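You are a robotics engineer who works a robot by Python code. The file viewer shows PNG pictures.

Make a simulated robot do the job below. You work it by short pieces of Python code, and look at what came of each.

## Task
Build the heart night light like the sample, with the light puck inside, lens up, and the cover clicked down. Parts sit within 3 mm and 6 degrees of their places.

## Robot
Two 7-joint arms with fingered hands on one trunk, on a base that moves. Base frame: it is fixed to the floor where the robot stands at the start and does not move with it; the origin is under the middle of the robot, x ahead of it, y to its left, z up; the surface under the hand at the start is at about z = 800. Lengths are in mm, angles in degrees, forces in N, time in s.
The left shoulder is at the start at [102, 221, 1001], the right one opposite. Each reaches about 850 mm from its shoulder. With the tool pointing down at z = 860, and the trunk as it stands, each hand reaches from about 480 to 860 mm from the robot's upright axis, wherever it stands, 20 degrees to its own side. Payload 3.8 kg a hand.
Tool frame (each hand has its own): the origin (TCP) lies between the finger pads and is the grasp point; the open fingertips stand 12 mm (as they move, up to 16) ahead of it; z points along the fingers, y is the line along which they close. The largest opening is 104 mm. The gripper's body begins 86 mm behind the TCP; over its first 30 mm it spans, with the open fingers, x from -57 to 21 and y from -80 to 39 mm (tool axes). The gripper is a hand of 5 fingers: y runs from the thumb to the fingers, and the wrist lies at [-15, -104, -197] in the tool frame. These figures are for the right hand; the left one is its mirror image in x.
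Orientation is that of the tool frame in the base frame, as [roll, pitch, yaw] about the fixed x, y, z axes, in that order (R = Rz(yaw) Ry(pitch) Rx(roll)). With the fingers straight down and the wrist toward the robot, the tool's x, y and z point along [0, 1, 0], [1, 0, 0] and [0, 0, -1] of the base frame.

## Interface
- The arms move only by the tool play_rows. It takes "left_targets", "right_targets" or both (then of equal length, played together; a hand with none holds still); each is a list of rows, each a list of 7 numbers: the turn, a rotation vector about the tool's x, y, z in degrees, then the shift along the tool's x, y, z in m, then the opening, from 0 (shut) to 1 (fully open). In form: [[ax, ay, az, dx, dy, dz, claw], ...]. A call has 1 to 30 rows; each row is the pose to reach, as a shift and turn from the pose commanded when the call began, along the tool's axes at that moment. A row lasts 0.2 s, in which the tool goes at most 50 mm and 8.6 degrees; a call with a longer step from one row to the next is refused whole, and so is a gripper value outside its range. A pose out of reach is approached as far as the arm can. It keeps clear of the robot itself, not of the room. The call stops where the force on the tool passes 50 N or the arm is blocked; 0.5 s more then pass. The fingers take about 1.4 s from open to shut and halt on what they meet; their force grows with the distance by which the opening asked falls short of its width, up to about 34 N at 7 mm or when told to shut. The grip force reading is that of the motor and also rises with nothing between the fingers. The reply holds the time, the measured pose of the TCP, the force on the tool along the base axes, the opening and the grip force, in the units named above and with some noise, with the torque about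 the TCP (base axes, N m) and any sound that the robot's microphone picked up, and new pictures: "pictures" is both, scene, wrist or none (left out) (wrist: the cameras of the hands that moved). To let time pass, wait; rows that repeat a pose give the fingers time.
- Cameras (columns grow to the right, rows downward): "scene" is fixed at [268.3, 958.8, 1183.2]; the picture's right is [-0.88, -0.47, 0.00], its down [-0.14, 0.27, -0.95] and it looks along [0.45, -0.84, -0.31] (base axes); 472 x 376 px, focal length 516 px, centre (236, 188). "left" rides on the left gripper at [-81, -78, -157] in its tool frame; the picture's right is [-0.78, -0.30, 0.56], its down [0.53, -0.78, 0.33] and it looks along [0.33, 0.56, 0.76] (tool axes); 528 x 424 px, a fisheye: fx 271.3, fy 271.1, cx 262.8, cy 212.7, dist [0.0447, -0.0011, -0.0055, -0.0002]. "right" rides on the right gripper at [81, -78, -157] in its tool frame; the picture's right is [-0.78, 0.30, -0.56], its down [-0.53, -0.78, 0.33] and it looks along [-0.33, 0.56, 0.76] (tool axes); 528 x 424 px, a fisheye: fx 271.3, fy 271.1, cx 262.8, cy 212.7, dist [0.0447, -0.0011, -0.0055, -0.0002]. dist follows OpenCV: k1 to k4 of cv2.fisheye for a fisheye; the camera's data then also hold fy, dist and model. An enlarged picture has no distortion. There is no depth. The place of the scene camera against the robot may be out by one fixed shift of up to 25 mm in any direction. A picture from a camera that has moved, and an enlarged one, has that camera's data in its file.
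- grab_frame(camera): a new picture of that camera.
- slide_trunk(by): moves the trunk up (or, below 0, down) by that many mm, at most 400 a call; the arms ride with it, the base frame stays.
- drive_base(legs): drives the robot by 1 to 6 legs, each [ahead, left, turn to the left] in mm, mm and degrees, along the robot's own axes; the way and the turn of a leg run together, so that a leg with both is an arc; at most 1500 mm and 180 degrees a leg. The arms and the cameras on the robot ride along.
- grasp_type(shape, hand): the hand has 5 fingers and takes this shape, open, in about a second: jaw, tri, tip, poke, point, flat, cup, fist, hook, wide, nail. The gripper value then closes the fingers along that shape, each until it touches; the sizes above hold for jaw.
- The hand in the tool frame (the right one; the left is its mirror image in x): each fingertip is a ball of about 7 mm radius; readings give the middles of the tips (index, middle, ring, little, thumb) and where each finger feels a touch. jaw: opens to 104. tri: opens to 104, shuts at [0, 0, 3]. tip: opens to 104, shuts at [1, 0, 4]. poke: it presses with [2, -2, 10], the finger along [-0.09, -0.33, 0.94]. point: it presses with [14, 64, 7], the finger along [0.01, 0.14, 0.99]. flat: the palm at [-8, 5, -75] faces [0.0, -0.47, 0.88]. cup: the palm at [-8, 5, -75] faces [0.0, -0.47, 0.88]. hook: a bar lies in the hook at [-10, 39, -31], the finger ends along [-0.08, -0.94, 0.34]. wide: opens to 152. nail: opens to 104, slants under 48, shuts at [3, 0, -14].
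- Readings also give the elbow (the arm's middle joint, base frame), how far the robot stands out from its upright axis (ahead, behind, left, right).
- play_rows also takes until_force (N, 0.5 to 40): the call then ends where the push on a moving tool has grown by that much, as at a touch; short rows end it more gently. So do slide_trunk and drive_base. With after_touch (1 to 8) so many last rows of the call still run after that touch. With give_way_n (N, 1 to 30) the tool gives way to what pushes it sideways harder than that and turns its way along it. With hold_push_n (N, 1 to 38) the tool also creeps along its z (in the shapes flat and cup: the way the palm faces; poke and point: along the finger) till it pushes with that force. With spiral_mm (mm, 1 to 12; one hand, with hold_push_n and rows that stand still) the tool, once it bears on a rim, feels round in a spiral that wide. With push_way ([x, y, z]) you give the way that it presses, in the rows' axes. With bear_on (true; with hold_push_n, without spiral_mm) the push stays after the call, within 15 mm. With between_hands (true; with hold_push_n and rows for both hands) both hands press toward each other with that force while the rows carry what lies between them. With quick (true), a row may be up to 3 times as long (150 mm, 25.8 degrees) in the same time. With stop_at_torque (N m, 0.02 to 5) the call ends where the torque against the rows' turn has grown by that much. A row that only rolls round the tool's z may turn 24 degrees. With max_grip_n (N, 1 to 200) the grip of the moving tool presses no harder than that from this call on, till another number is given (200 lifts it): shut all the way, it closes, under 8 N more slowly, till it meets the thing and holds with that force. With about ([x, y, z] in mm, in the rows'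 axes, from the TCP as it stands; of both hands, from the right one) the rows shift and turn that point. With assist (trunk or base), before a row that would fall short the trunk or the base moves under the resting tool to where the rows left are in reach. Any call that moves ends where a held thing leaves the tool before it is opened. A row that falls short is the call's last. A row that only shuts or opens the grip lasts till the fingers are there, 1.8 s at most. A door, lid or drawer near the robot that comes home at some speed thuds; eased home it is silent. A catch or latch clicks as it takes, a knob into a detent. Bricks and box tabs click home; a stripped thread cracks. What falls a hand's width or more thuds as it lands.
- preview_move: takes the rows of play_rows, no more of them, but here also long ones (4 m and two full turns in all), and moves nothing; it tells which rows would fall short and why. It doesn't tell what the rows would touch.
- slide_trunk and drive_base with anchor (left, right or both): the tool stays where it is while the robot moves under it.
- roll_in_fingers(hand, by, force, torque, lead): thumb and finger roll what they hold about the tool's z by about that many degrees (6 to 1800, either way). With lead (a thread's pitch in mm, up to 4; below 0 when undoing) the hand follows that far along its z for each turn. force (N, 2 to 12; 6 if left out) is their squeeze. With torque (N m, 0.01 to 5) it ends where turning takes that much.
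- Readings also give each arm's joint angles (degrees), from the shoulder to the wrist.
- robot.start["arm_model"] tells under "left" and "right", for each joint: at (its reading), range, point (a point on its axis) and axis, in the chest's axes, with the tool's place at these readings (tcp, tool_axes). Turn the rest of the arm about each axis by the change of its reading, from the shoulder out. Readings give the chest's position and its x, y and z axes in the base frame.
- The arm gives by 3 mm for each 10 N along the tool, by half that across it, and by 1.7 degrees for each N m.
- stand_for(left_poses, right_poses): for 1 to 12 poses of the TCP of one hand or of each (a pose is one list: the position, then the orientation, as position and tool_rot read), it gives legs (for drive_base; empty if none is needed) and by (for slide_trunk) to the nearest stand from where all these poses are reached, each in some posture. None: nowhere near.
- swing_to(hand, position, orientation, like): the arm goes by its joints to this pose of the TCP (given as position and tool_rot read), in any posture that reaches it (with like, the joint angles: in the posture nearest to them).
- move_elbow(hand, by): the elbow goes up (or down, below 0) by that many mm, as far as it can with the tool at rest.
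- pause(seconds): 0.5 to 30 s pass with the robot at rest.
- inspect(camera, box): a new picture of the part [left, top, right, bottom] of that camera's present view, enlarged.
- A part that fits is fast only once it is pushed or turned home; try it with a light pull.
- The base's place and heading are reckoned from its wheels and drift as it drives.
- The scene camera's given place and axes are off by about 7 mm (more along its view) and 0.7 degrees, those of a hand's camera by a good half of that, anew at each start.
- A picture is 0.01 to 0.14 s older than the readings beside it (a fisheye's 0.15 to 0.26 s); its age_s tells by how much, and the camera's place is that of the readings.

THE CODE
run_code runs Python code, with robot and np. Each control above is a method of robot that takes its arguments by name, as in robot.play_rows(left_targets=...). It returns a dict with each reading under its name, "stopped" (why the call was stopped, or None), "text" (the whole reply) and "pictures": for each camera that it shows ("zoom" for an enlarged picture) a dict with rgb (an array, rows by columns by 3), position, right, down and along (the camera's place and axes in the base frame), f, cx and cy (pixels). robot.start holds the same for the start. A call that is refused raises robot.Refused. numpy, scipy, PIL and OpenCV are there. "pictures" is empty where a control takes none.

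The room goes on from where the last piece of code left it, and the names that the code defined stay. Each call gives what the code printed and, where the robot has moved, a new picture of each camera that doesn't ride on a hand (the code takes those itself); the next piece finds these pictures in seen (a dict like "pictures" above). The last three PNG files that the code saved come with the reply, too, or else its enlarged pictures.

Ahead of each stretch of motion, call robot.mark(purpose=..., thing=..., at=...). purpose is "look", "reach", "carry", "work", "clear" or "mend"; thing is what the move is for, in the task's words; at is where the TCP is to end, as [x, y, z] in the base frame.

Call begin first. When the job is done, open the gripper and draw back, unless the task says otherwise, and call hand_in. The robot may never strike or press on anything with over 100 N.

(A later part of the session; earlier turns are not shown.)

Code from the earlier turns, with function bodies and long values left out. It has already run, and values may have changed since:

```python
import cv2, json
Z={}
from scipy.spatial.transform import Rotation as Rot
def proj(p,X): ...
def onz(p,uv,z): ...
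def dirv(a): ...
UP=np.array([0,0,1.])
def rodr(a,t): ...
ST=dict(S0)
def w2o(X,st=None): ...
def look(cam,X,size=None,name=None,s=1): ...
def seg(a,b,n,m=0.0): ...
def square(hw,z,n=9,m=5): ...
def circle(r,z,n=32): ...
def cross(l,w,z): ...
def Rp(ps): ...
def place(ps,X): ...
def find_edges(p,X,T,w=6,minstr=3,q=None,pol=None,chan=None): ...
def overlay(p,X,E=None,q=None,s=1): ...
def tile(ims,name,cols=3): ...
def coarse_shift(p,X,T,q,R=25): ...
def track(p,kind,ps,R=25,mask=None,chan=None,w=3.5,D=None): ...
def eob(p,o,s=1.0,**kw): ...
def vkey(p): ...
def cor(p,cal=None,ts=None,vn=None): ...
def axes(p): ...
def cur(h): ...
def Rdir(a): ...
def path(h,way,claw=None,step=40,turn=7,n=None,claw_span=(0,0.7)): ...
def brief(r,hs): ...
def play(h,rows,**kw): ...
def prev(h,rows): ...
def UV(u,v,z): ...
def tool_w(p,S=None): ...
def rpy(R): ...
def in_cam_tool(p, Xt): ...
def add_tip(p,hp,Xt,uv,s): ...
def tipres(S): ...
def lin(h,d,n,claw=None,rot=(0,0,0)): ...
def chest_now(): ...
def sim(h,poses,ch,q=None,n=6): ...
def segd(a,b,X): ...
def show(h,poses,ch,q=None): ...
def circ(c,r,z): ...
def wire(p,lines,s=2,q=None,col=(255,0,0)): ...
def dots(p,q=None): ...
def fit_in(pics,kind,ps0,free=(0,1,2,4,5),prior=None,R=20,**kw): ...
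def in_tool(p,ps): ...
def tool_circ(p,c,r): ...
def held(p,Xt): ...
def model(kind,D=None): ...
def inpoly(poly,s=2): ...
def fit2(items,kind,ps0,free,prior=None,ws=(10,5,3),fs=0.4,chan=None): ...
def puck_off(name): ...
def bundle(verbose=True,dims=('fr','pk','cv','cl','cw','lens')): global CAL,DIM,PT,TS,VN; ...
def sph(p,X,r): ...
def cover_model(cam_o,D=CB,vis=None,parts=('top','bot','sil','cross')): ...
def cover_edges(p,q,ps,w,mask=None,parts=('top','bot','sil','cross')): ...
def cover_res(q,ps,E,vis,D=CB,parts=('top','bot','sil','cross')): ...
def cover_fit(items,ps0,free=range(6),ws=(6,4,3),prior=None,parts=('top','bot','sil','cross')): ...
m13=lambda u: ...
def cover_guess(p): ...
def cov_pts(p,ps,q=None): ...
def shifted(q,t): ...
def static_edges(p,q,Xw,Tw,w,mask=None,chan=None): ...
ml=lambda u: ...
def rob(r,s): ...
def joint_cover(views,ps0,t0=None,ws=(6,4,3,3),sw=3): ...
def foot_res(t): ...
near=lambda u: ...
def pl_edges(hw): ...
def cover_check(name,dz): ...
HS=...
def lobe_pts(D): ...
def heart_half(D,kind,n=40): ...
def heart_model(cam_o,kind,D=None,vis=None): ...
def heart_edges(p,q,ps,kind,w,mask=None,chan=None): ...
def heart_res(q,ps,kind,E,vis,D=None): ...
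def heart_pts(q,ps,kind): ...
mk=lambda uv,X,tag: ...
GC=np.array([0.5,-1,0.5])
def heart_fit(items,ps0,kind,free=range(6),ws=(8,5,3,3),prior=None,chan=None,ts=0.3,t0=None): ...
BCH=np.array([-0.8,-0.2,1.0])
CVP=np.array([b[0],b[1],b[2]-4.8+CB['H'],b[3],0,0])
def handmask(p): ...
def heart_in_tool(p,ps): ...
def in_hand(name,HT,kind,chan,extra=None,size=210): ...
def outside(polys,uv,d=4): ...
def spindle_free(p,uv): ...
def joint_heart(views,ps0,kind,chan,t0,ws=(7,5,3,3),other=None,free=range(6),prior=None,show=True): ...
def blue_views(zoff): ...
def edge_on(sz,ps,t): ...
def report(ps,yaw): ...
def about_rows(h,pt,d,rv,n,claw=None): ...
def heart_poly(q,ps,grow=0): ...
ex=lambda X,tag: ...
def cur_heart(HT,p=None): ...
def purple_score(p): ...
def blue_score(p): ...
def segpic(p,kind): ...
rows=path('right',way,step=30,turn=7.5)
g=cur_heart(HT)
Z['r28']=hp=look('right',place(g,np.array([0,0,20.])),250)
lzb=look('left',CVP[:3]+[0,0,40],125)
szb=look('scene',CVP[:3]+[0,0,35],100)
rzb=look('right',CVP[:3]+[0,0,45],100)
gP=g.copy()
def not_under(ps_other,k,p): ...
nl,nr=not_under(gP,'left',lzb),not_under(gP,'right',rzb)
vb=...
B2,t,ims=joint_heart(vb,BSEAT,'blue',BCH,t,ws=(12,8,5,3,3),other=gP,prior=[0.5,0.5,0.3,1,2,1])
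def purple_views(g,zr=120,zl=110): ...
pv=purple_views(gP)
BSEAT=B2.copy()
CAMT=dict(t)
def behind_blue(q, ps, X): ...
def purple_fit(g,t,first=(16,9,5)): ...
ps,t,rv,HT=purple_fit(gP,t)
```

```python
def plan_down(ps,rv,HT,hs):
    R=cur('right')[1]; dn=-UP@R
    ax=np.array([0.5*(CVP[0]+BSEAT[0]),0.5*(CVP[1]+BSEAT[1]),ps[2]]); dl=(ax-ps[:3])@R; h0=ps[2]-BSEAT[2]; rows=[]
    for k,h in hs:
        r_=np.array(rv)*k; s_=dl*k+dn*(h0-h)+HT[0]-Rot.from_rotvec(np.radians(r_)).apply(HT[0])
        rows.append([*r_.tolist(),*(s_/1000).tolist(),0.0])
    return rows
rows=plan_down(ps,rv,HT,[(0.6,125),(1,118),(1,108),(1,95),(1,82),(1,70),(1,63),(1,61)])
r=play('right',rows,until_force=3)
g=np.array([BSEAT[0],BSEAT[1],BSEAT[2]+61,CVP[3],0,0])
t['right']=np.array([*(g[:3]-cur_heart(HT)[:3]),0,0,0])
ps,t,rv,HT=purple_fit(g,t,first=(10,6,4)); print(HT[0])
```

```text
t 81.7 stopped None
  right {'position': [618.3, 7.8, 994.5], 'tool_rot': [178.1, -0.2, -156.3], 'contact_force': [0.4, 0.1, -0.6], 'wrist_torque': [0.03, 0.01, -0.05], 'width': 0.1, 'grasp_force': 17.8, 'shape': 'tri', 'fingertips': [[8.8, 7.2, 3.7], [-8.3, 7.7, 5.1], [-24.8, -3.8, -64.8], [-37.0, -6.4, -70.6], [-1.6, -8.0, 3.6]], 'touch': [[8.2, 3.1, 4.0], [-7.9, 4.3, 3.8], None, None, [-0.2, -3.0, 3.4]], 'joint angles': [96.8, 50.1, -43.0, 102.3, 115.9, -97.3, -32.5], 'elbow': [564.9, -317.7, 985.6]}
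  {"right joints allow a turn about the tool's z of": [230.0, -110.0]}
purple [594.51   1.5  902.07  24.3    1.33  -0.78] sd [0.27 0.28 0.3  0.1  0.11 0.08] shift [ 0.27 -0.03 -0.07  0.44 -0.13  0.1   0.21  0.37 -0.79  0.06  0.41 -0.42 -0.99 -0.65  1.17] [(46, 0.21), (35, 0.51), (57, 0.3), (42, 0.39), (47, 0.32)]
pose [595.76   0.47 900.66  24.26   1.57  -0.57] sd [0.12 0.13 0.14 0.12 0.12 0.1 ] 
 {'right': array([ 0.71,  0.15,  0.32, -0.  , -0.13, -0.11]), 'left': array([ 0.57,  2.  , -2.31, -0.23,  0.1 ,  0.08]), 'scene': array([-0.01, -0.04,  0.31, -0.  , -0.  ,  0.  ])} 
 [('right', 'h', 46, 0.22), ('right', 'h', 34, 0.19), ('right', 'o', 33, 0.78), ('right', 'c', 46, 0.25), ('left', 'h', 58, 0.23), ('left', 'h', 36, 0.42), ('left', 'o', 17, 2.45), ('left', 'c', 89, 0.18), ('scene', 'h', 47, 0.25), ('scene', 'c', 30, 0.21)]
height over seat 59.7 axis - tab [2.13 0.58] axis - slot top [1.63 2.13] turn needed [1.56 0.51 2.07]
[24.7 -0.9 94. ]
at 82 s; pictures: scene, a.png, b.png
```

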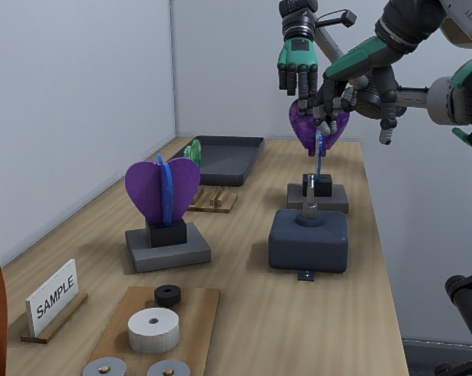

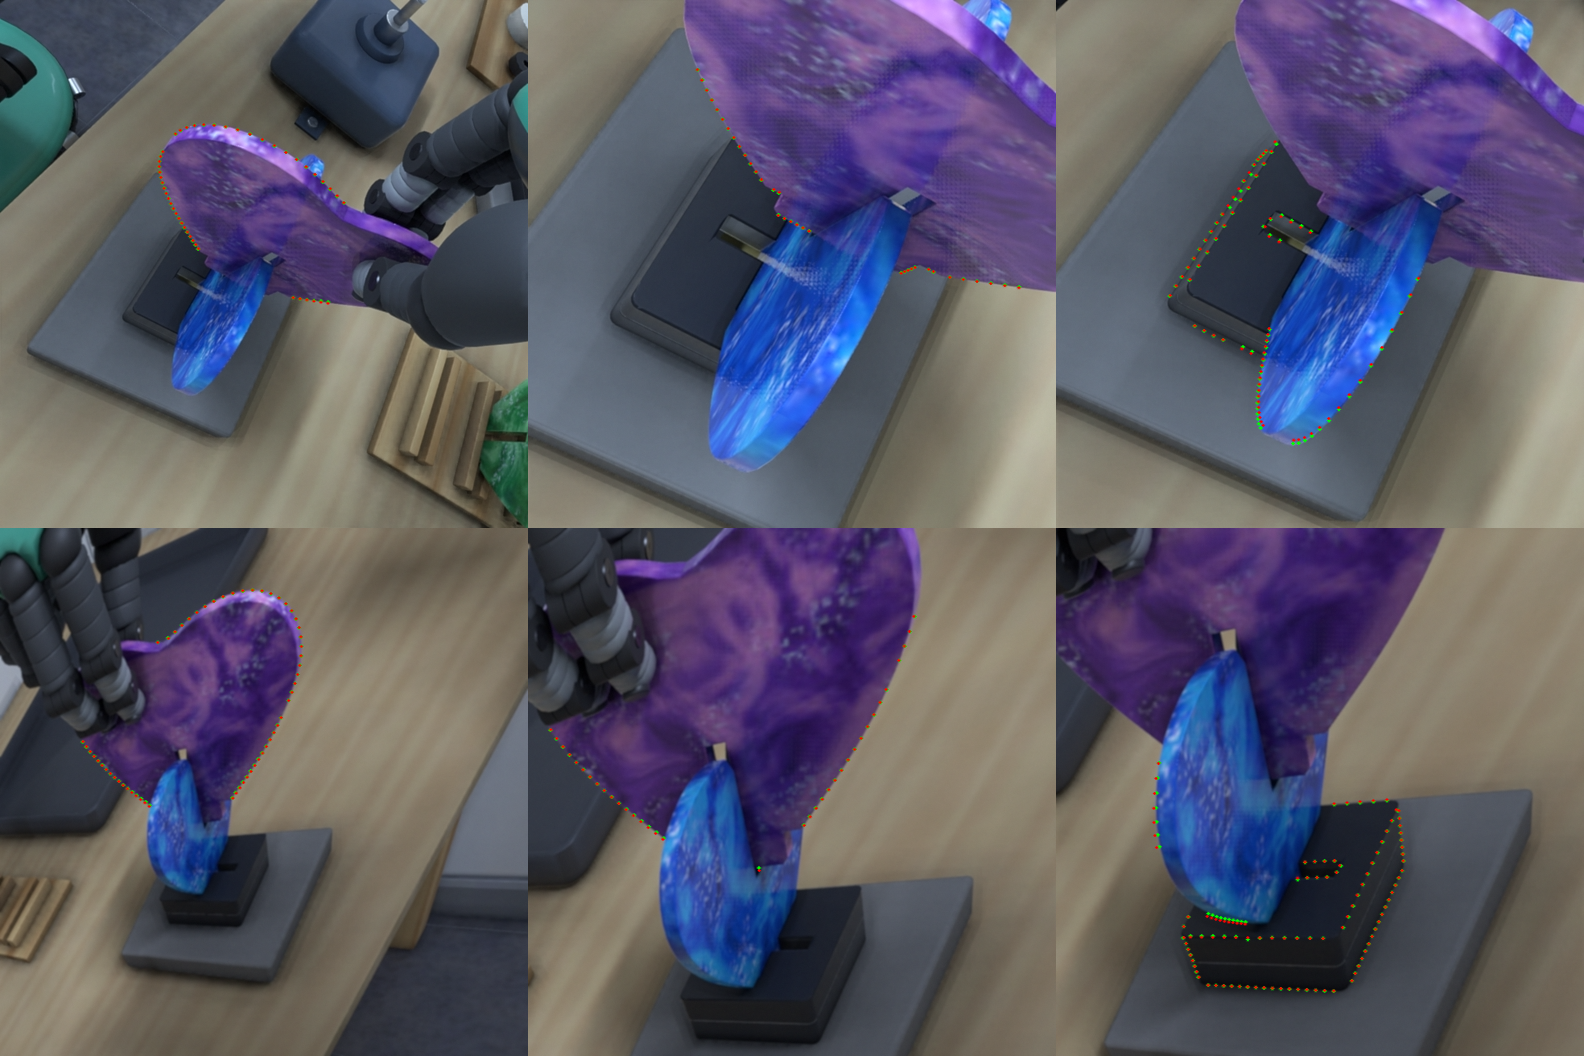

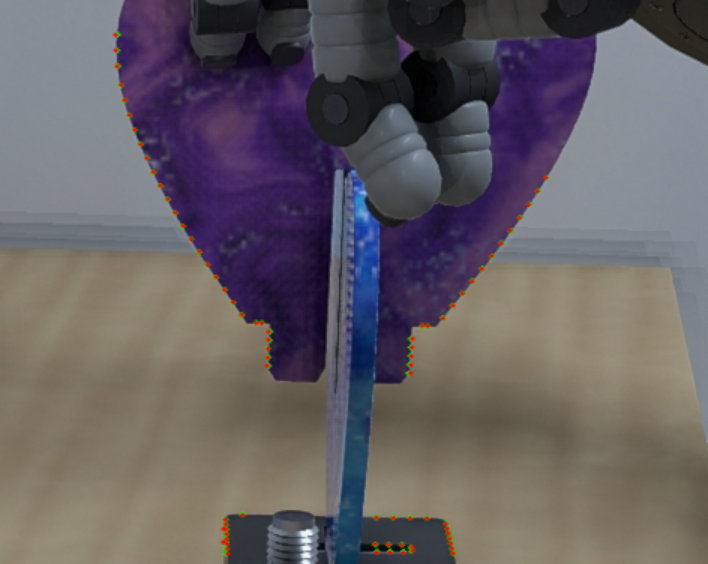

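```python
LB=look('left',CVP[:3]+[0,0,20],100)
TLf=np.array([0.35,1.37,-0.79,-0.05,0.12,0.06])
def refit(g,t,gb=None,first=(6,4),save_=True):
    global BSEAT
    rw,rz,lw,lz,sz=purple_views(g); lb=look('left',CVP[:3]+[0,0,35],120); sb=look('scene',CVP[:3]+[0,0,25],90); rb=look('right',CVP[:3]+[0,0,35],150)
    Q=lambda p:shifted(cor(p),t[p['cam']])
    def vis_blue(p):
        def m(uv,X,tag):
            q=Q(p); c=(place(BSEAT,X)-g[:3])@Rp(g); a=(q['position']-g[:3])@Rp(g)
            return (tag=='lobe')&(X[:,2]>19)&((c[:,1]*a[1]>0)&(np.abs(c[:,1])>9)|outside(heart_poly(q,g),uv,6))
        return m
    hmb=handmask(rb)
    vb={'left':[(lb,vis_blue(lb),True)],'scene':[(sb,False,True)]}
    B,t1,ims=joint_heart(vb,BSEAT,'blue',BCH,{k:t[k] for k in vb},ws=(7,5,3,3),other=g,prior=[0.4,0.4,0.2,1,2,0.7],show=False)
    t=dict(t); t.update(t1); BSEAT=B
    with np.printoptions(precision=2): print('blue',B,t1)
    def mk(p,fn): return lambda uv,X,tag:fn(uv,X,tag)&~behind_blue(Q(p),g,X)
    hm=handmask(rw); ytop=proj(Q(sz),UV(566,-179,966))[0][1]
    views={'right':[(rw,mk(rw,lambda uv,X,tag:hm(uv)&(tag=='lobe')&((X[:,0]<5)|(X[:,2]<60))),False),(rz,mk(rz,lambda uv,X,tag:(tag!='slot')&(tag!='bot')&(X[:,2]<60)),False)],
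           'left':[(lw,mk(lw,lambda uv,X,tag:(tag=='lobe')&((X[:,0]<5)|(X[:,2]<80))),False),(lz,mk(lz,lambda uv,X,tag:(tag!='slot')&(tag!='bot')&(X[:,2]<80)),False),(lb,False,True)],
           'scene':[(sz,mk(sz,lambda uv,X,tag:(tag!='slot')&spindle_free(sz,uv)&(X[:,2]<90)&((X[:,0]>17)|(uv[:,1]>ytop+25))&(tag!='bot')),False),(sb,False,True)]}
    ps,t2,ims2=joint_heart(views,g,'purple',GC,t,ws=(8,5,3,3),other=BSEAT)
    if save_: tile([ims[0],ims2[0],ims2[1],ims2[2],ims2[3],ims2[5]],'a.png',3); tile([edge_on(sb,B,t2)],'b.png')
    R=cur('right')[1]; A=np.array([dirv(CVP[3]+180),dirv(CVP[3]+90),UP]).T
    rv=np.degrees(Rot.from_matrix(rodr(UP,np.radians(CVP[3]))@Rp(ps).T).as_rotvec())@R
    h=ps[2]-BSEAT[2]; top=place(ps,np.array([0,0,56.]))
    with np.printoptions(precision=2):
        print('height over seat',round(h,1),'cover axis - tab',((CVP[:3]-ps[:3])@A)[:2],'cover axis - slot top',((CVP[:3]-top)@A)[:2],'turn needed',rv)
        print('blue axis - tab',((place(B,np.array([0,0,h]))-ps[:3])@A)[:2],'blue axis - slot top',((place(B,np.array([0,0,h+56]))-top)@A)[:2])
    o,Rr=tool_w(rw); o=o+t2['right'][:3]
    return ps,t2,rv,((ps[:3]-o)@Rr,Rr.T@Rp(ps))
t['left']=TLf.copy()
ps,t,rv,HT=refit(ps,t); print(HT[0])
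```

```text
blue [593.32  -0.47 841.   -67.33  -0.1    0.91] {'left': array([ 0.14,  1.08, -1.6 , -0.03,  0.03,  0.05]), 'scene': array([-0.01,  0.05,  0.21, -0.  , -0.  ,  0.  ])}
pose [596.48  -0.95 900.12  24.43   1.13  -0.72] sd [0.17 0.31 0.16 0.13 0.15 0.09] 
 {'right': array([ 1.81, -1.7 ,  1.76, -0.04, -0.05, -0.01]), 'left': array([ 0.83,  0.58, -2.47, -0.01,  0.04,  0.02]), 'scene': array([-0.01,  0.11,  0.25, -0.  , -0.  ,  0.  ])} 
 [('right', 'h', 47, 0.13), ('right', 'h', 28, 0.13), ('left', 'h', 58, 0.21), ('left', 'h', 35, 0.21), ('left', 'c', 88, 0.2), ('scene', 'h', 47, 0.16), ('scene', 'c', 78, 0.3)]
height over seat 59.1 cover axis - tab [2.26 2.16] cover axis - slot top [1.6  3.29] turn needed [1.12 0.65 2.24]
blue axis - tab [2.63 0.71] blue axis - slot top [1.86 0.95]
[24.9 -0.4 95.9]
at 82 s; pictures: a.png, b.png
```

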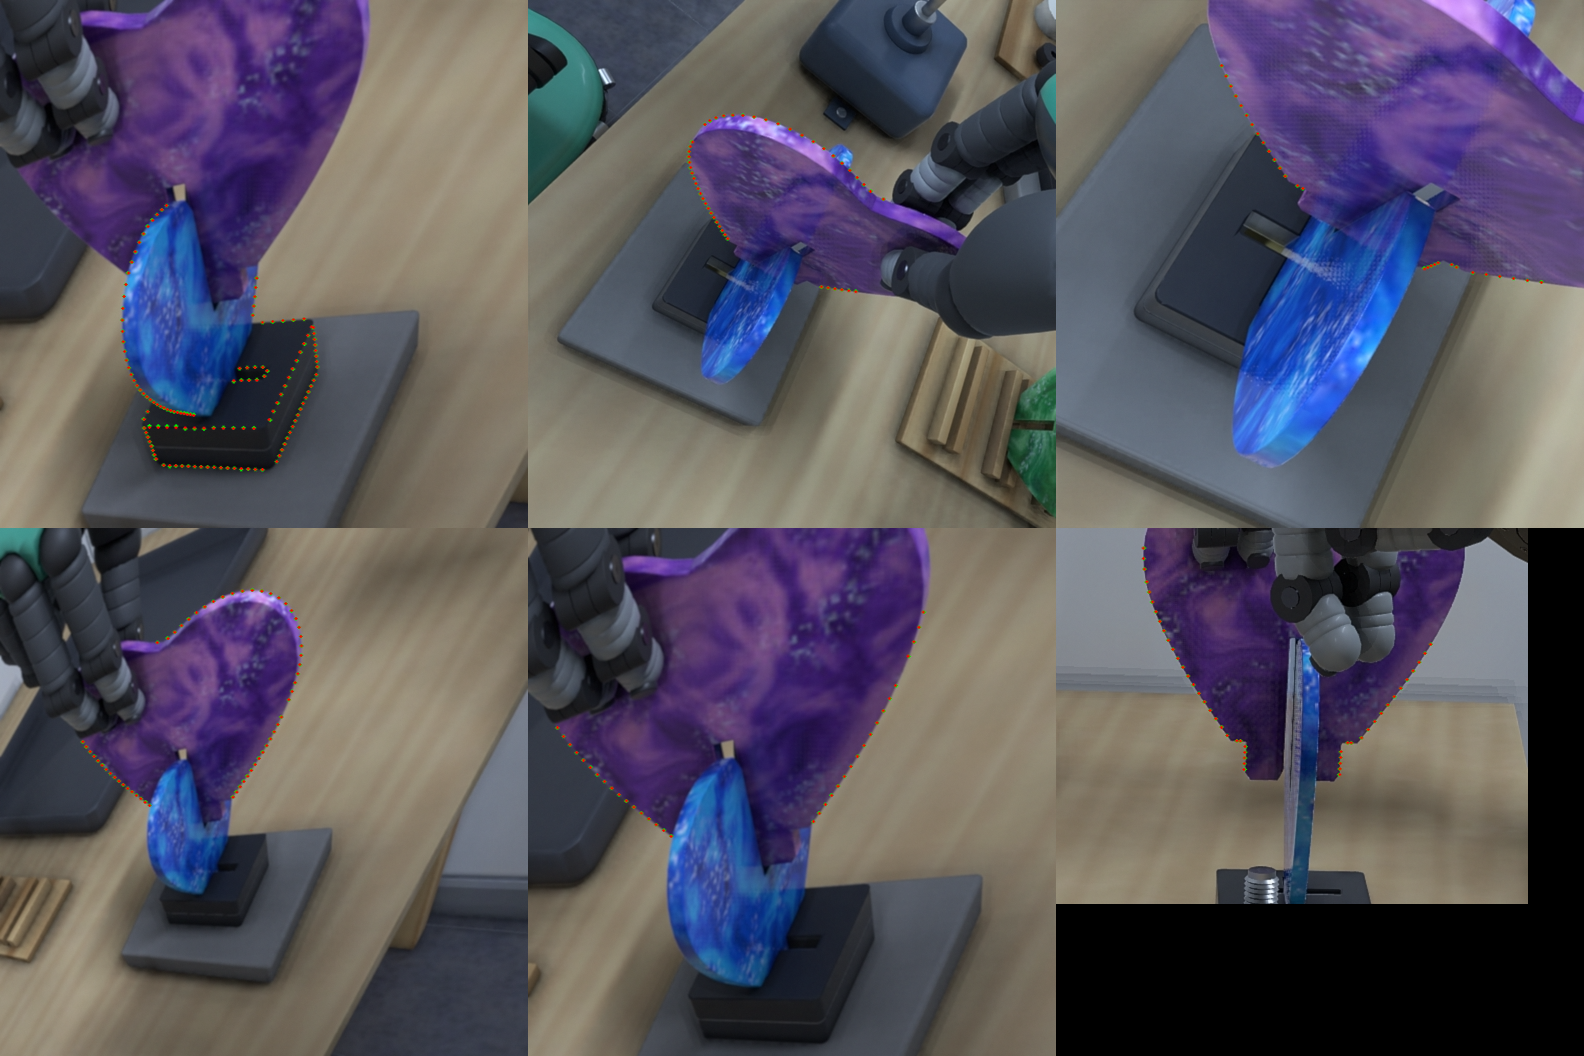

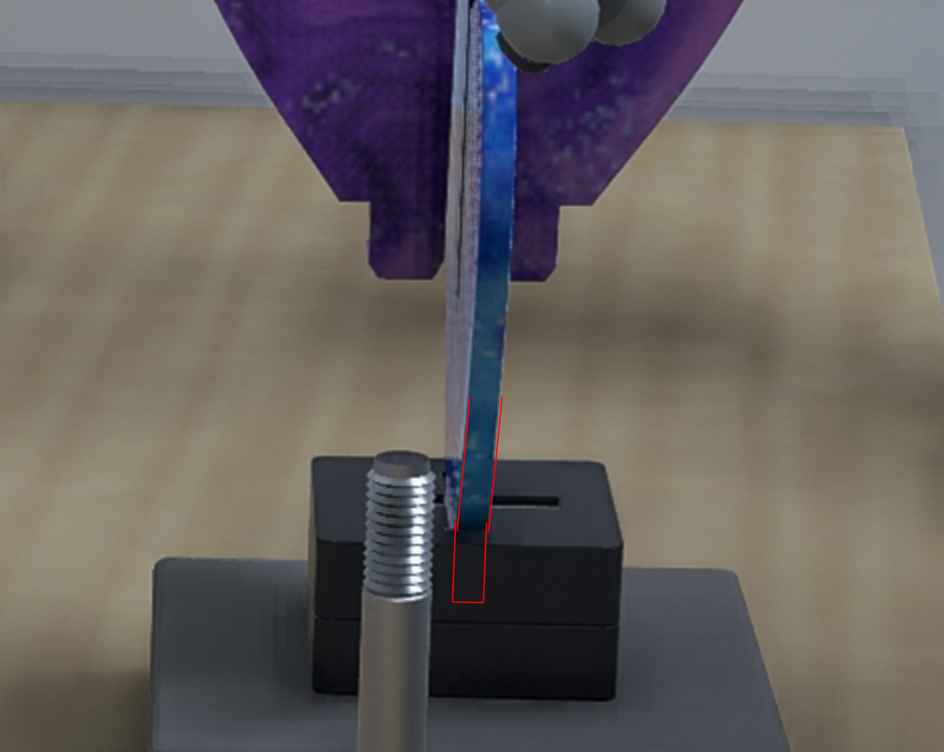

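```python
def plan_down(dl,rv,HT,h0,hs):
    R=cur('right')[1]; dn=-UP@R; d=(dl[0]*dirv(CVP[3]+180)+dl[1]*dirv(CVP[3]+90))@R; rows=[]
    for k,h in hs:
        r_=np.array(rv)*k; s_=d*k+dn*(h0-h)+HT[0]-Rot.from_rotvec(np.radians(r_)).apply(HT[0])
        rows.append([*r_.tolist(),*(s_/1000).tolist(),0.0])
    return rows
z0=ST['right_position'][2]
rows=plan_down((2.35,1.5),(1.25,0.6,2.1),HT,59.3,[(0.7,59),(1,58),(1,55),(1,51),(1,46),(1,38),(1,30),(1,23),(1,20)])
r=play('right',rows,until_force=3); sunk=z0-r['right_position'][2]; print('sunk',sunk)
g=np.array([CVP[0],CVP[1],BSEAT[2]+59.3-sunk,CVP[3],0,0]); BSEAT[5]=0.3
t['right']=np.array([*(g[:3]-cur_heart(HT)[:3]),0,0,0]); t['left']=TLf.copy()
ps,t,rv,HT=refit(g,t); print(HT[0])
```

```text
t 84.1 stopped None
  right {'position': [615.8, 11.4, 957.0], 'tool_rot': [179.5, -1.1, -158.5], 'contact_force': [0.7, -0.4, -1.1], 'wrist_torque': [0.01, 0.01, 0.02], 'width': 0.1, 'grasp_force': 17.5, 'shape': 'tri', 'fingertips': [[7.4, 7.5, 4.5], [-7.6, 7.0, 3.8], [-24.8, -3.8, -64.8], [-37.0, -6.4, -70.6], [-0.4, -7.5, 4.0]], 'touch': [[7.8, 4.2, 3.9], [-7.6, 2.5, 4.0], None, None, [0.2, -3.0, 3.6]], 'joint angles': [92.0, 52.1, -44.2, 106.6, 112.7, -93.6, -31.7], 'elbow': [557.1, -327.3, 968.1]}
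  {"right joints allow a turn about the tool's z of": [220.0, -130.0]}
sunk 37.5
blue [593.25   0.07 840.95 -67.46  -0.42  -1.61] {'left': array([ 0.54,  0.45, -1.67,  0.04,  0.07,  0.06]), 'scene': array([-0.  ,  0.04,  0.21, -0.  , -0.  ,  0.  ])}
pose [593.52   2.65 861.04  16.33   0.83  -0.22] sd [0.22 0.4  0.2  0.2  0.23 0.13] 
 {'right': array([ 1.89, -1.65,  5.03, -0.04, -0.07,  0.01]), 'left': array([-0.08,  0.42, -2.49,  0.05, -0.07,  0.03]), 'scene': array([ 0.13,  0.08,  0.26, -0.  , -0.  ,  0.  ])} 
 [('right', 'h', 43, 0.48), ('right', 'h', 16, 0.86), ('left', 'h', 50, 0.53), ('left', 'h', 31, 1.22), ('left', 'c', 76, 0.17), ('scene', 'h', 53, 0.55), ('scene', 'c', 73, 0.41)]
height over seat 20.1 cover axis - tab [ 0.88 -2.29] cover axis - slot top [ 0.58 -1.51] turn needed [ 0.93  0.31 -5.87]
blue axis - tab [ 1.08 -1.72] blue axis - slot top [0.38 0.63]
[ 22.3   1.2 100.8]
at 84 s; pictures: scene, a.png, b.png
```

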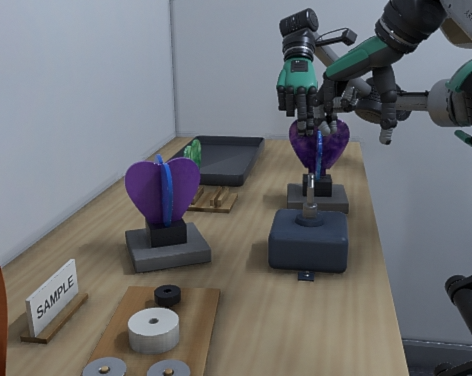

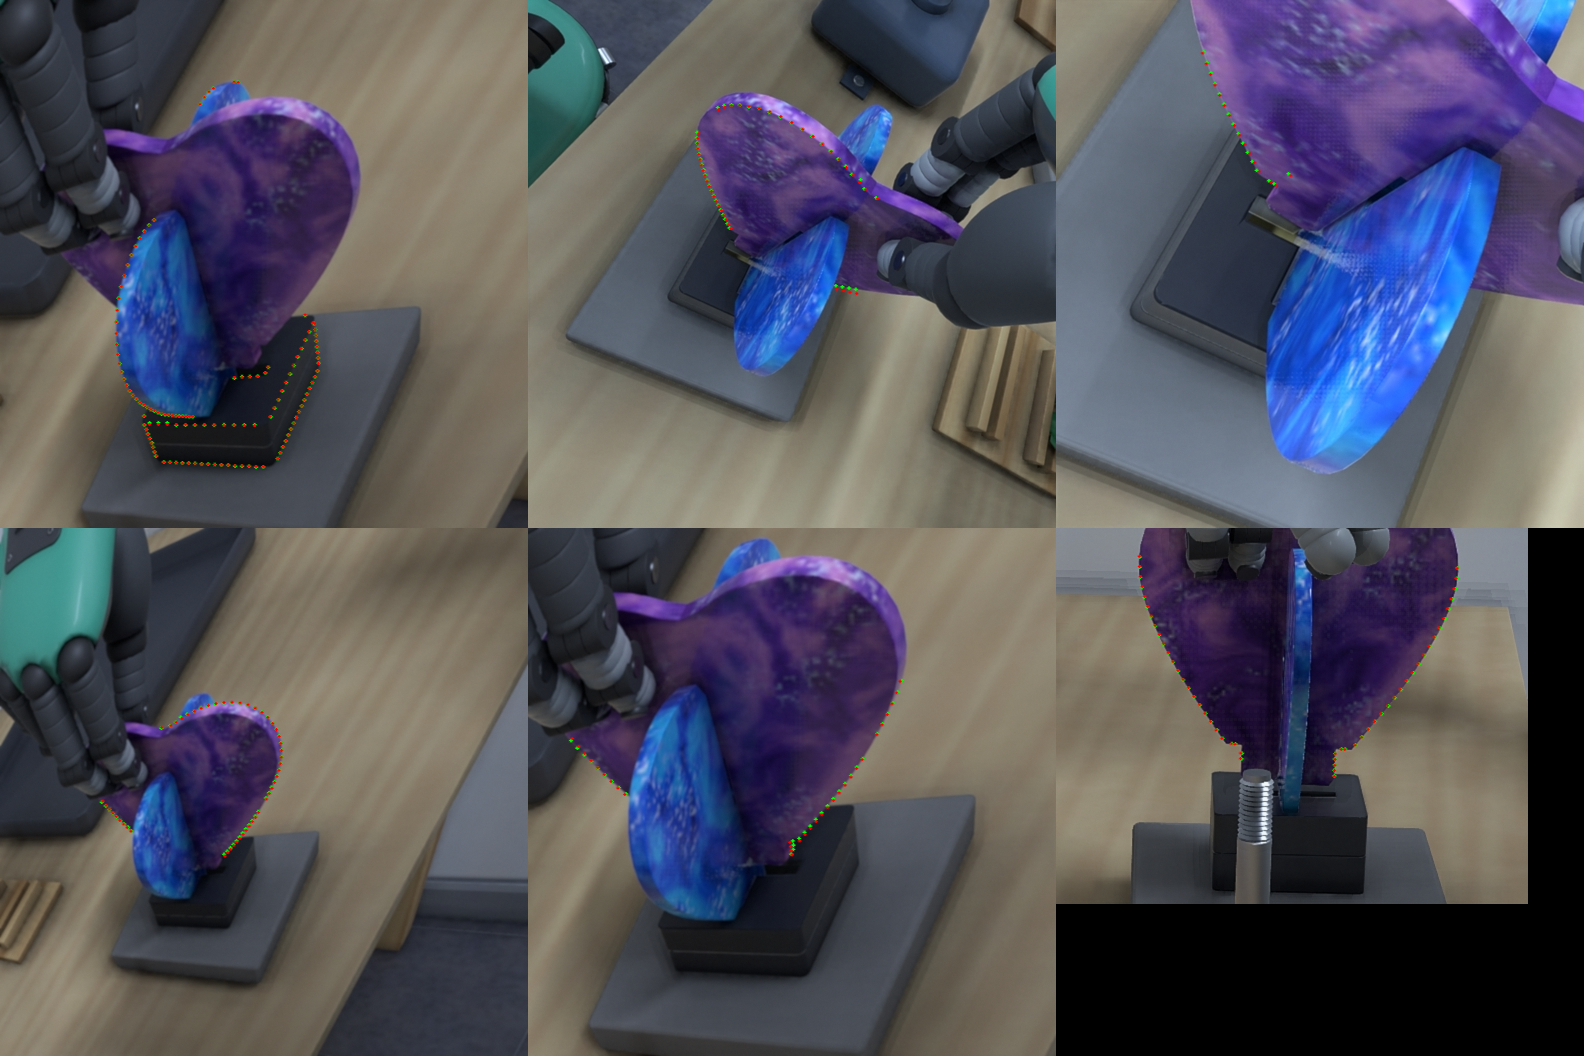

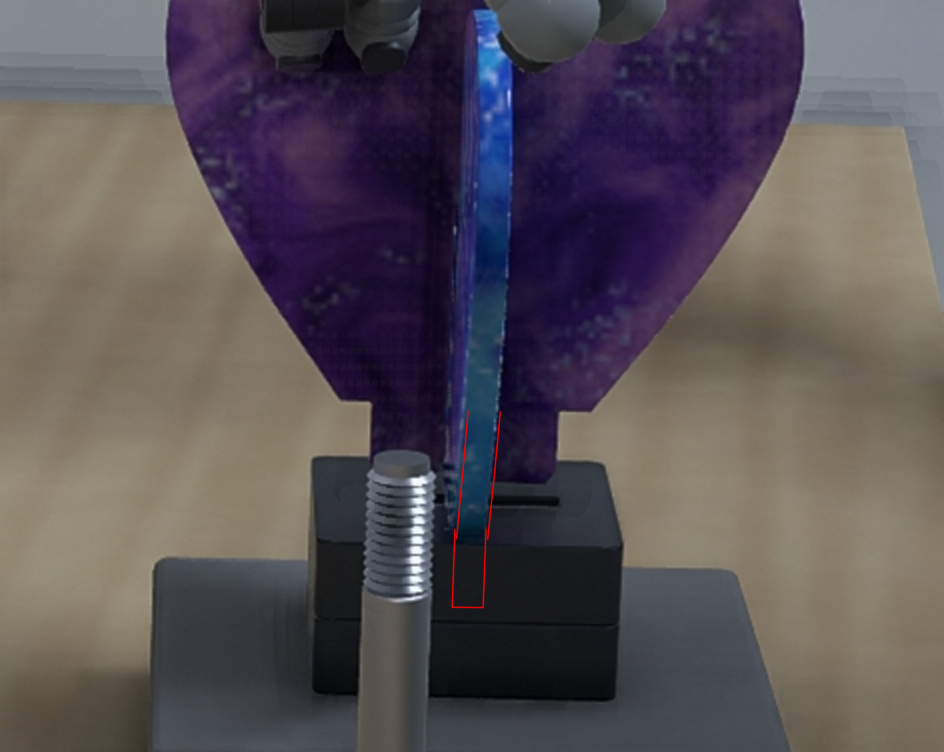

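```python
def refit2(g,t,ws=(14,9,5)):
    global BSEAT
    rw,rz,lw,lz,sz=purple_views(g); lb=look('left',CVP[:3]+[0,0,35],120); sb=look('scene',CVP[:3]+[0,0,25],90)
    rc=look('right',CVP[:3]+dirv(CVP[3]+180)*15,80); lc=look('left',CVP[:3]+[0,0,3],60)
    Q=lambda p:shifted(cor(p),t[p['cam']])
    def build(g,seg_):
        def mk(p,fn): return lambda uv,X,tag:fn(uv,X,tag)&~behind_blue(Q(p),g,X)
        hm=handmask(rw); ytop=proj(Q(sz),UV(566,-179,966))[0][1]; S=(lambda p:segpic(p,'purple')) if seg_ else (lambda p:p)
        ok=lambda tag:(tag!='slot')&(tag!='bot')
        v={'right':[(S(rw),mk(rw,lambda uv,X,tag:hm(uv)&(tag=='lobe')&((X[:,0]<5)|(X[:,2]<60))),False),(S(rz),mk(rz,lambda uv,X,tag:ok(tag)&(X[:,2]<60)),False)],
           'left':[(S(lw),mk(lw,lambda uv,X,tag:(tag=='lobe')&((X[:,0]<-3)|(X[:,2]<68))),False),(S(lz),mk(lz,lambda uv,X,tag:ok(tag)&((X[:,0]<-3)|(X[:,2]<68))),False),(lc,False,True)],
           'scene':[(S(sz),mk(sz,lambda uv,X,tag:ok(tag)&spindle_free(sz,uv)&(X[:,2]<95)&((X[:,0]>17)|(X[:,0]<-52)|(uv[:,1]>ytop+25))),False),(sb,False,True)]}
        if not seg_: v['right'].append((rc,False,True))
        return v
    ps,t,_=joint_heart(build(g,True),g,'purple',None,t,ws=ws,other=BSEAT,show=False)
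    ps,t,ims2=joint_heart(build(ps,False),ps,'purple',GC,t,ws=(4,3,3),other=BSEAT); g=ps
    def vis_blue(p):
        def m(uv,X,tag):
            q=Q(p); c=(place(BSEAT,X)-g[:3])@Rp(g); a=(q['position']-g[:3])@Rp(g)
            return (tag=='lobe')&(X[:,2]>19)&((c[:,1]*a[1]>0)&(np.abs(c[:,1])>9)|outside(heart_poly(q,g),uv,6))
        return m
    rb=look('right',CVP[:3]+[0,0,45],190); hmb=handmask(rb); vr=vis_blue(rb)
    B,imb=heart_fit([(segpic(lb,'blue'),Q(lb),vis_blue(lb)),(segpic(rb,'blue'),Q(rb),lambda uv,X,tag:vr(uv,X,tag)&hmb(uv))],BSEAT,'blue',ws=(8,5,3),ts=0.2,prior=[0.5,0.5,0.5,1,2,2]) if False else heart_fit([(lb,Q(lb),vis_blue(lb)),(rb,Q(rb),lambda uv,X,tag:vr(uv,X,tag)&hmb(uv))],BSEAT,'blue',ws=(6,4,3),ts=0.2,prior=[0.5,0.5,0.5,1,2,2],chan=np.array([-0.5,1,0.2])*0+BCH)
    BSEAT=B
    tile([ims2[0],ims2[2],ims2[3],ims2[5],imb[0],imb[1]],'a.png',3); tile([wire(p,[],1) for p in(rc,lc,look('scene',CVP[:3]+[0,0,3],50))],'b.png')
    R=cur('right')[1]; A=np.array([dirv(CVP[3]+180),dirv(CVP[3]+90),UP]).T
    rv=np.degrees(Rot.from_matrix(rodr(UP,np.radians(CVP[3]))@Rp(ps).T).as_rotvec())@R
    h=ps[2]-841.0; top=place(ps,np.array([0,0,56.]))
    with np.printoptions(precision=2):
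        print('height over seat',round(h,1),'cover axis - tab',((CVP[:3]-ps[:3])@A)[:2],'cover axis - slot top',((CVP[:3]-top)@A)[:2],'turn needed',rv)
        print('blue axis - tab',((place(B,np.array([0,0,h]))-ps[:3])@A)[:2],'blue axis - slot top',((place(B,np.array([0,0,h+56]))-top)@A)[:2])
    o,Rr=tool_w(rw); o=o+t['right'][:3]
    return ps,t,rv,((ps[:3]-o)@Rr,Rr.T@Rp(ps))
t['right']=np.array([0.5,0,1.5,0,0,0.]); g=ps.copy(); g[3]=19; g[4]=-0.5
ps,t,rv,HT=refit2(g,t); print(HT[0])
```

```text
pose [594.57  -0.46 860.69  17.42  -1.71  -0.34] sd [0.12 0.09 0.13 0.11 0.14 0.09] 
 {'right': array([ 4.3 , -2.32,  0.15, -0.1 ,  0.07,  0.02]), 'left': array([-0.15, -0.07, -4.68, -0.01, -0.2 ,  0.07]), 'scene': array([ 0.22,  0.12,  0.35, -0.  , -0.  ,  0.  ])} 
 [('right', 'h', 44, 0.21), ('right', 'h', 19, 0.13), ('right', 'c', 40, 0.21), ('left', 'h', 47, 0.32), ('left', 'h', 51, 0.23), ('left', 'c', 78, 0.65), ('scene', 'h', 55, 0.29), ('scene', 'c', 77, 0.5)]
blue [593.82  -0.73 839.3  -67.36  -0.52  -1.36] sd [0.24 0.24 0.2  0.06 0.1  0.17] shift [ 0.18 -0.19  0.25 -0.27  0.32  0.01] [(49, 0.27), (59, 0.17)]
height over seat 19.7 cover axis - tab [0.68 0.98] cover axis - slot top [ 0.49 -0.72] turn needed [-1.63  0.33 -4.84]
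blue axis - tab [0.62 0.5 ] blue axis - slot top [-0.06  0.14]
[24.5 -0.6 96.3]
at 84 s; pictures: a.png, b.png
```

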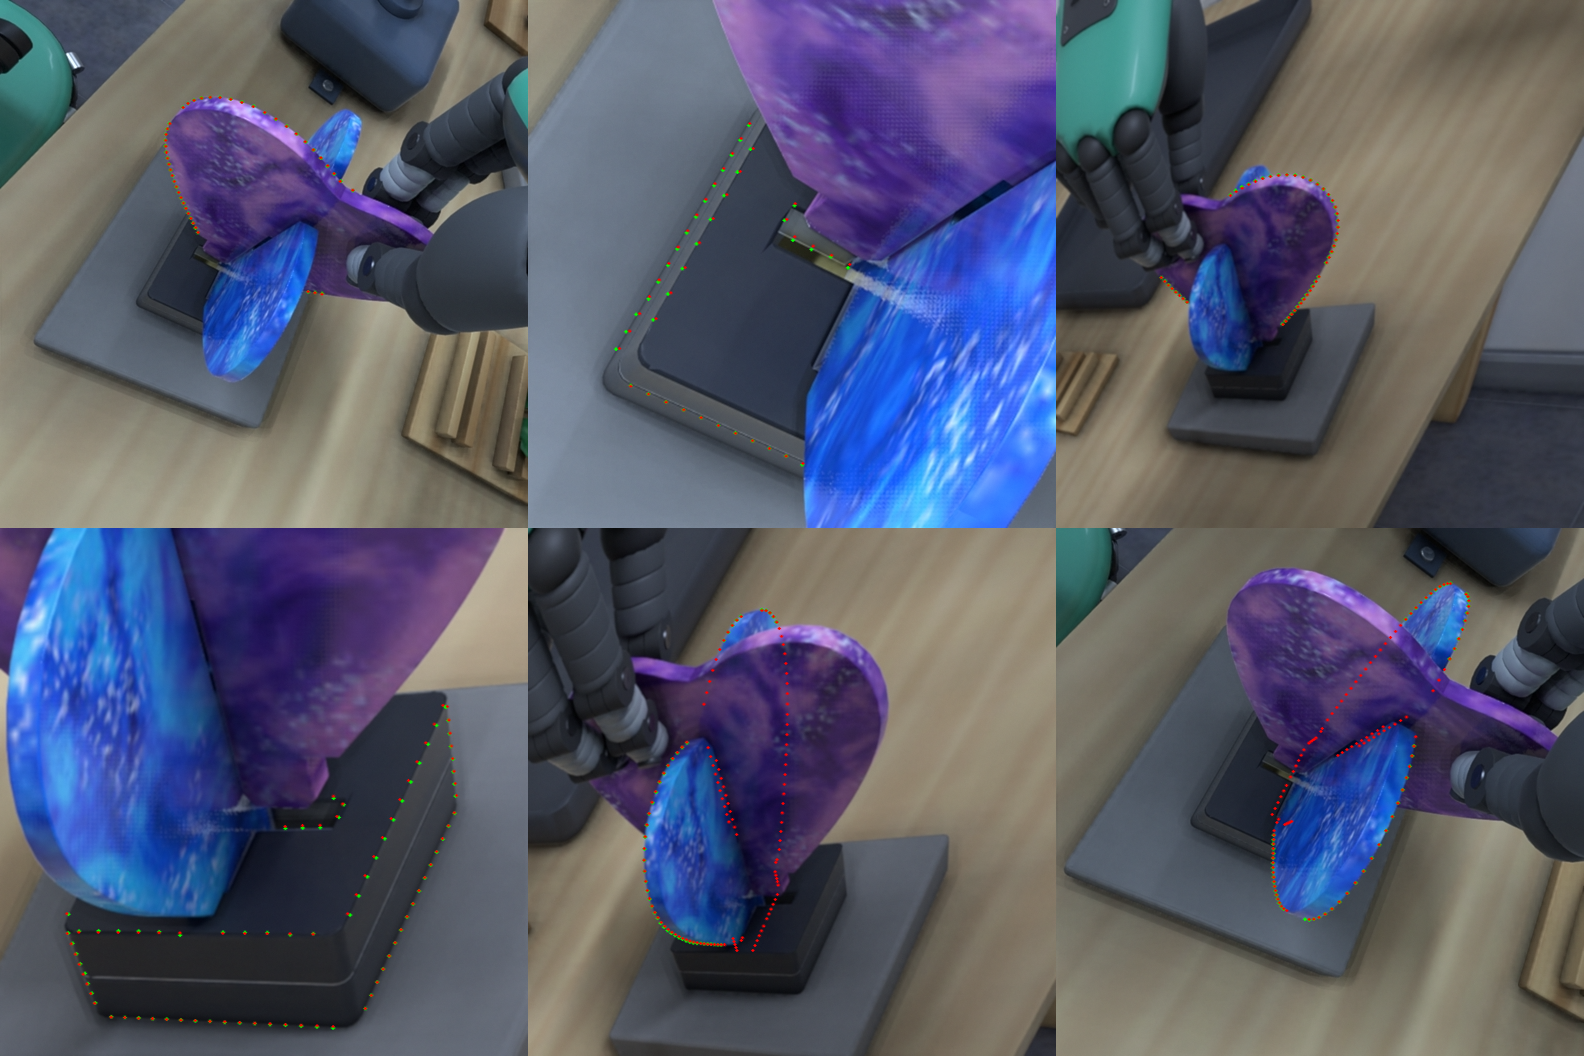

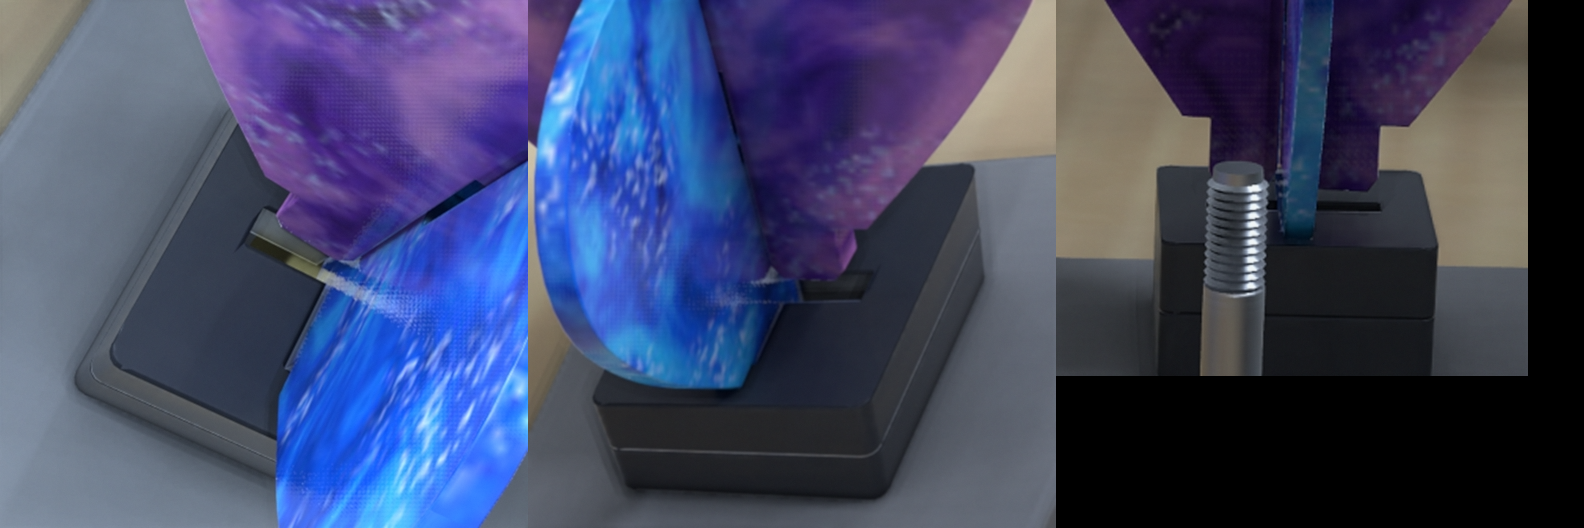

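```python
def anchor(p,t0,g,R=22):
    q=shifted(cor(p),t0); polys=heart_poly(q,g)+heart_poly(q,BSEAT); hmk=handmask(p) if p['cam']=='right' else (lambda uv:np.ones(len(uv),bool))
    X,T,tag=cover_model((q['position']-CVP[:3])@Rp(CVP)); Xw=place(CVP,X); uv=proj(q,Xw); ok=outside(polys,uv,14)&hmk(uv)&(uv.min(1)>20)&(uv.max(1)<508)
    sh=coarse_shift(p,Xw[ok],(T@Rp(CVP).T)[ok],q,R)
    c=CVP[:3]; u0=proj(q,c)[0]; d=onz(q,u0+sh,c[2])-c
    return t0-np.array([*d,0,0,0]),sh
rc=look('right',CVP[:3]+dirv(CVP[3]+180)*12,100); lc=look('left',CVP[:3]+[0,0,0],75)
tr_,sh=anchor(rc,np.array([1.5,0,0.5,0,0,0.]),ps); print(tr_,sh)
tl_,sh=anchor(lc,TLf,ps); print(tl_,sh)
tile([overlay(p,cov_pts(p,CVP,shifted(cor(p),tt)),q=shifted(cor(p),tt),s=2)[60:1000,60:1000] for p,tt in((rc,tr_),(lc,tl_))],'c.png')
t={'right':tr_,'left':tl_,'scene':t['scene']}
g=ps.copy(); g[:2]+=(tr_[:2]-np.array([4.3,-2.32]))*0.6
BSEAT[2]=841; BSEAT[:2]=[593.3,0]
ps,t,rv,HT=refit2(g,t,ws=(5,4)); print(HT[0])
```

```text
[ 3.8 -1.2  0.5  0.   0.   0. ] [ -3 -12]
[ 0.8  1.2 -0.8 -0.1  0.1  0.1] [1 1]
pose [594.54  -0.08 861.39  17.47  -1.55  -0.36] sd [0.12 0.1  0.18 0.11 0.13 0.09] 
 {'right': array([ 3.83, -2.18,  0.32, -0.03, -0.08,  0.03]), 'left': array([-0.36,  0.69, -3.17, -0.04, -0.11,  0.08]), 'scene': array([ 0.38, -0.09,  0.94, -0.  , -0.  ,  0.  ])} 
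 [('right', 'h', 44, 0.17), ('right', 'h', 19, 0.1), ('right', 'c', 35, 0.34), ('left', 'h', 47, 0.27), ('left', 'h', 51, 0.24), ('left', 'c', 81, 0.44), ('scene', 'h', 55, 0.3), ('scene', 'c', 77, 0.91)]
blue [594.07  -0.37 839.83 -67.37  -0.35  -1.39] sd [0.24 0.24 0.22 0.06 0.1  0.17] shift [ 0.11 -0.22  0.13 -0.23  0.28  0.06] [(48, 0.22), (59, 0.15)]
height over seat 20.4 cover axis - tab [0.79 0.62] cover axis - slot top [ 0.57 -0.92] turn needed [-1.47  0.36 -4.78]
blue axis - tab [0.42 0.4 ] blue axis - slot top [-0.14  0.22]
[24.1 -0.5 95.7]
at 84 s; pictures: c.png, a.png, b.png
```

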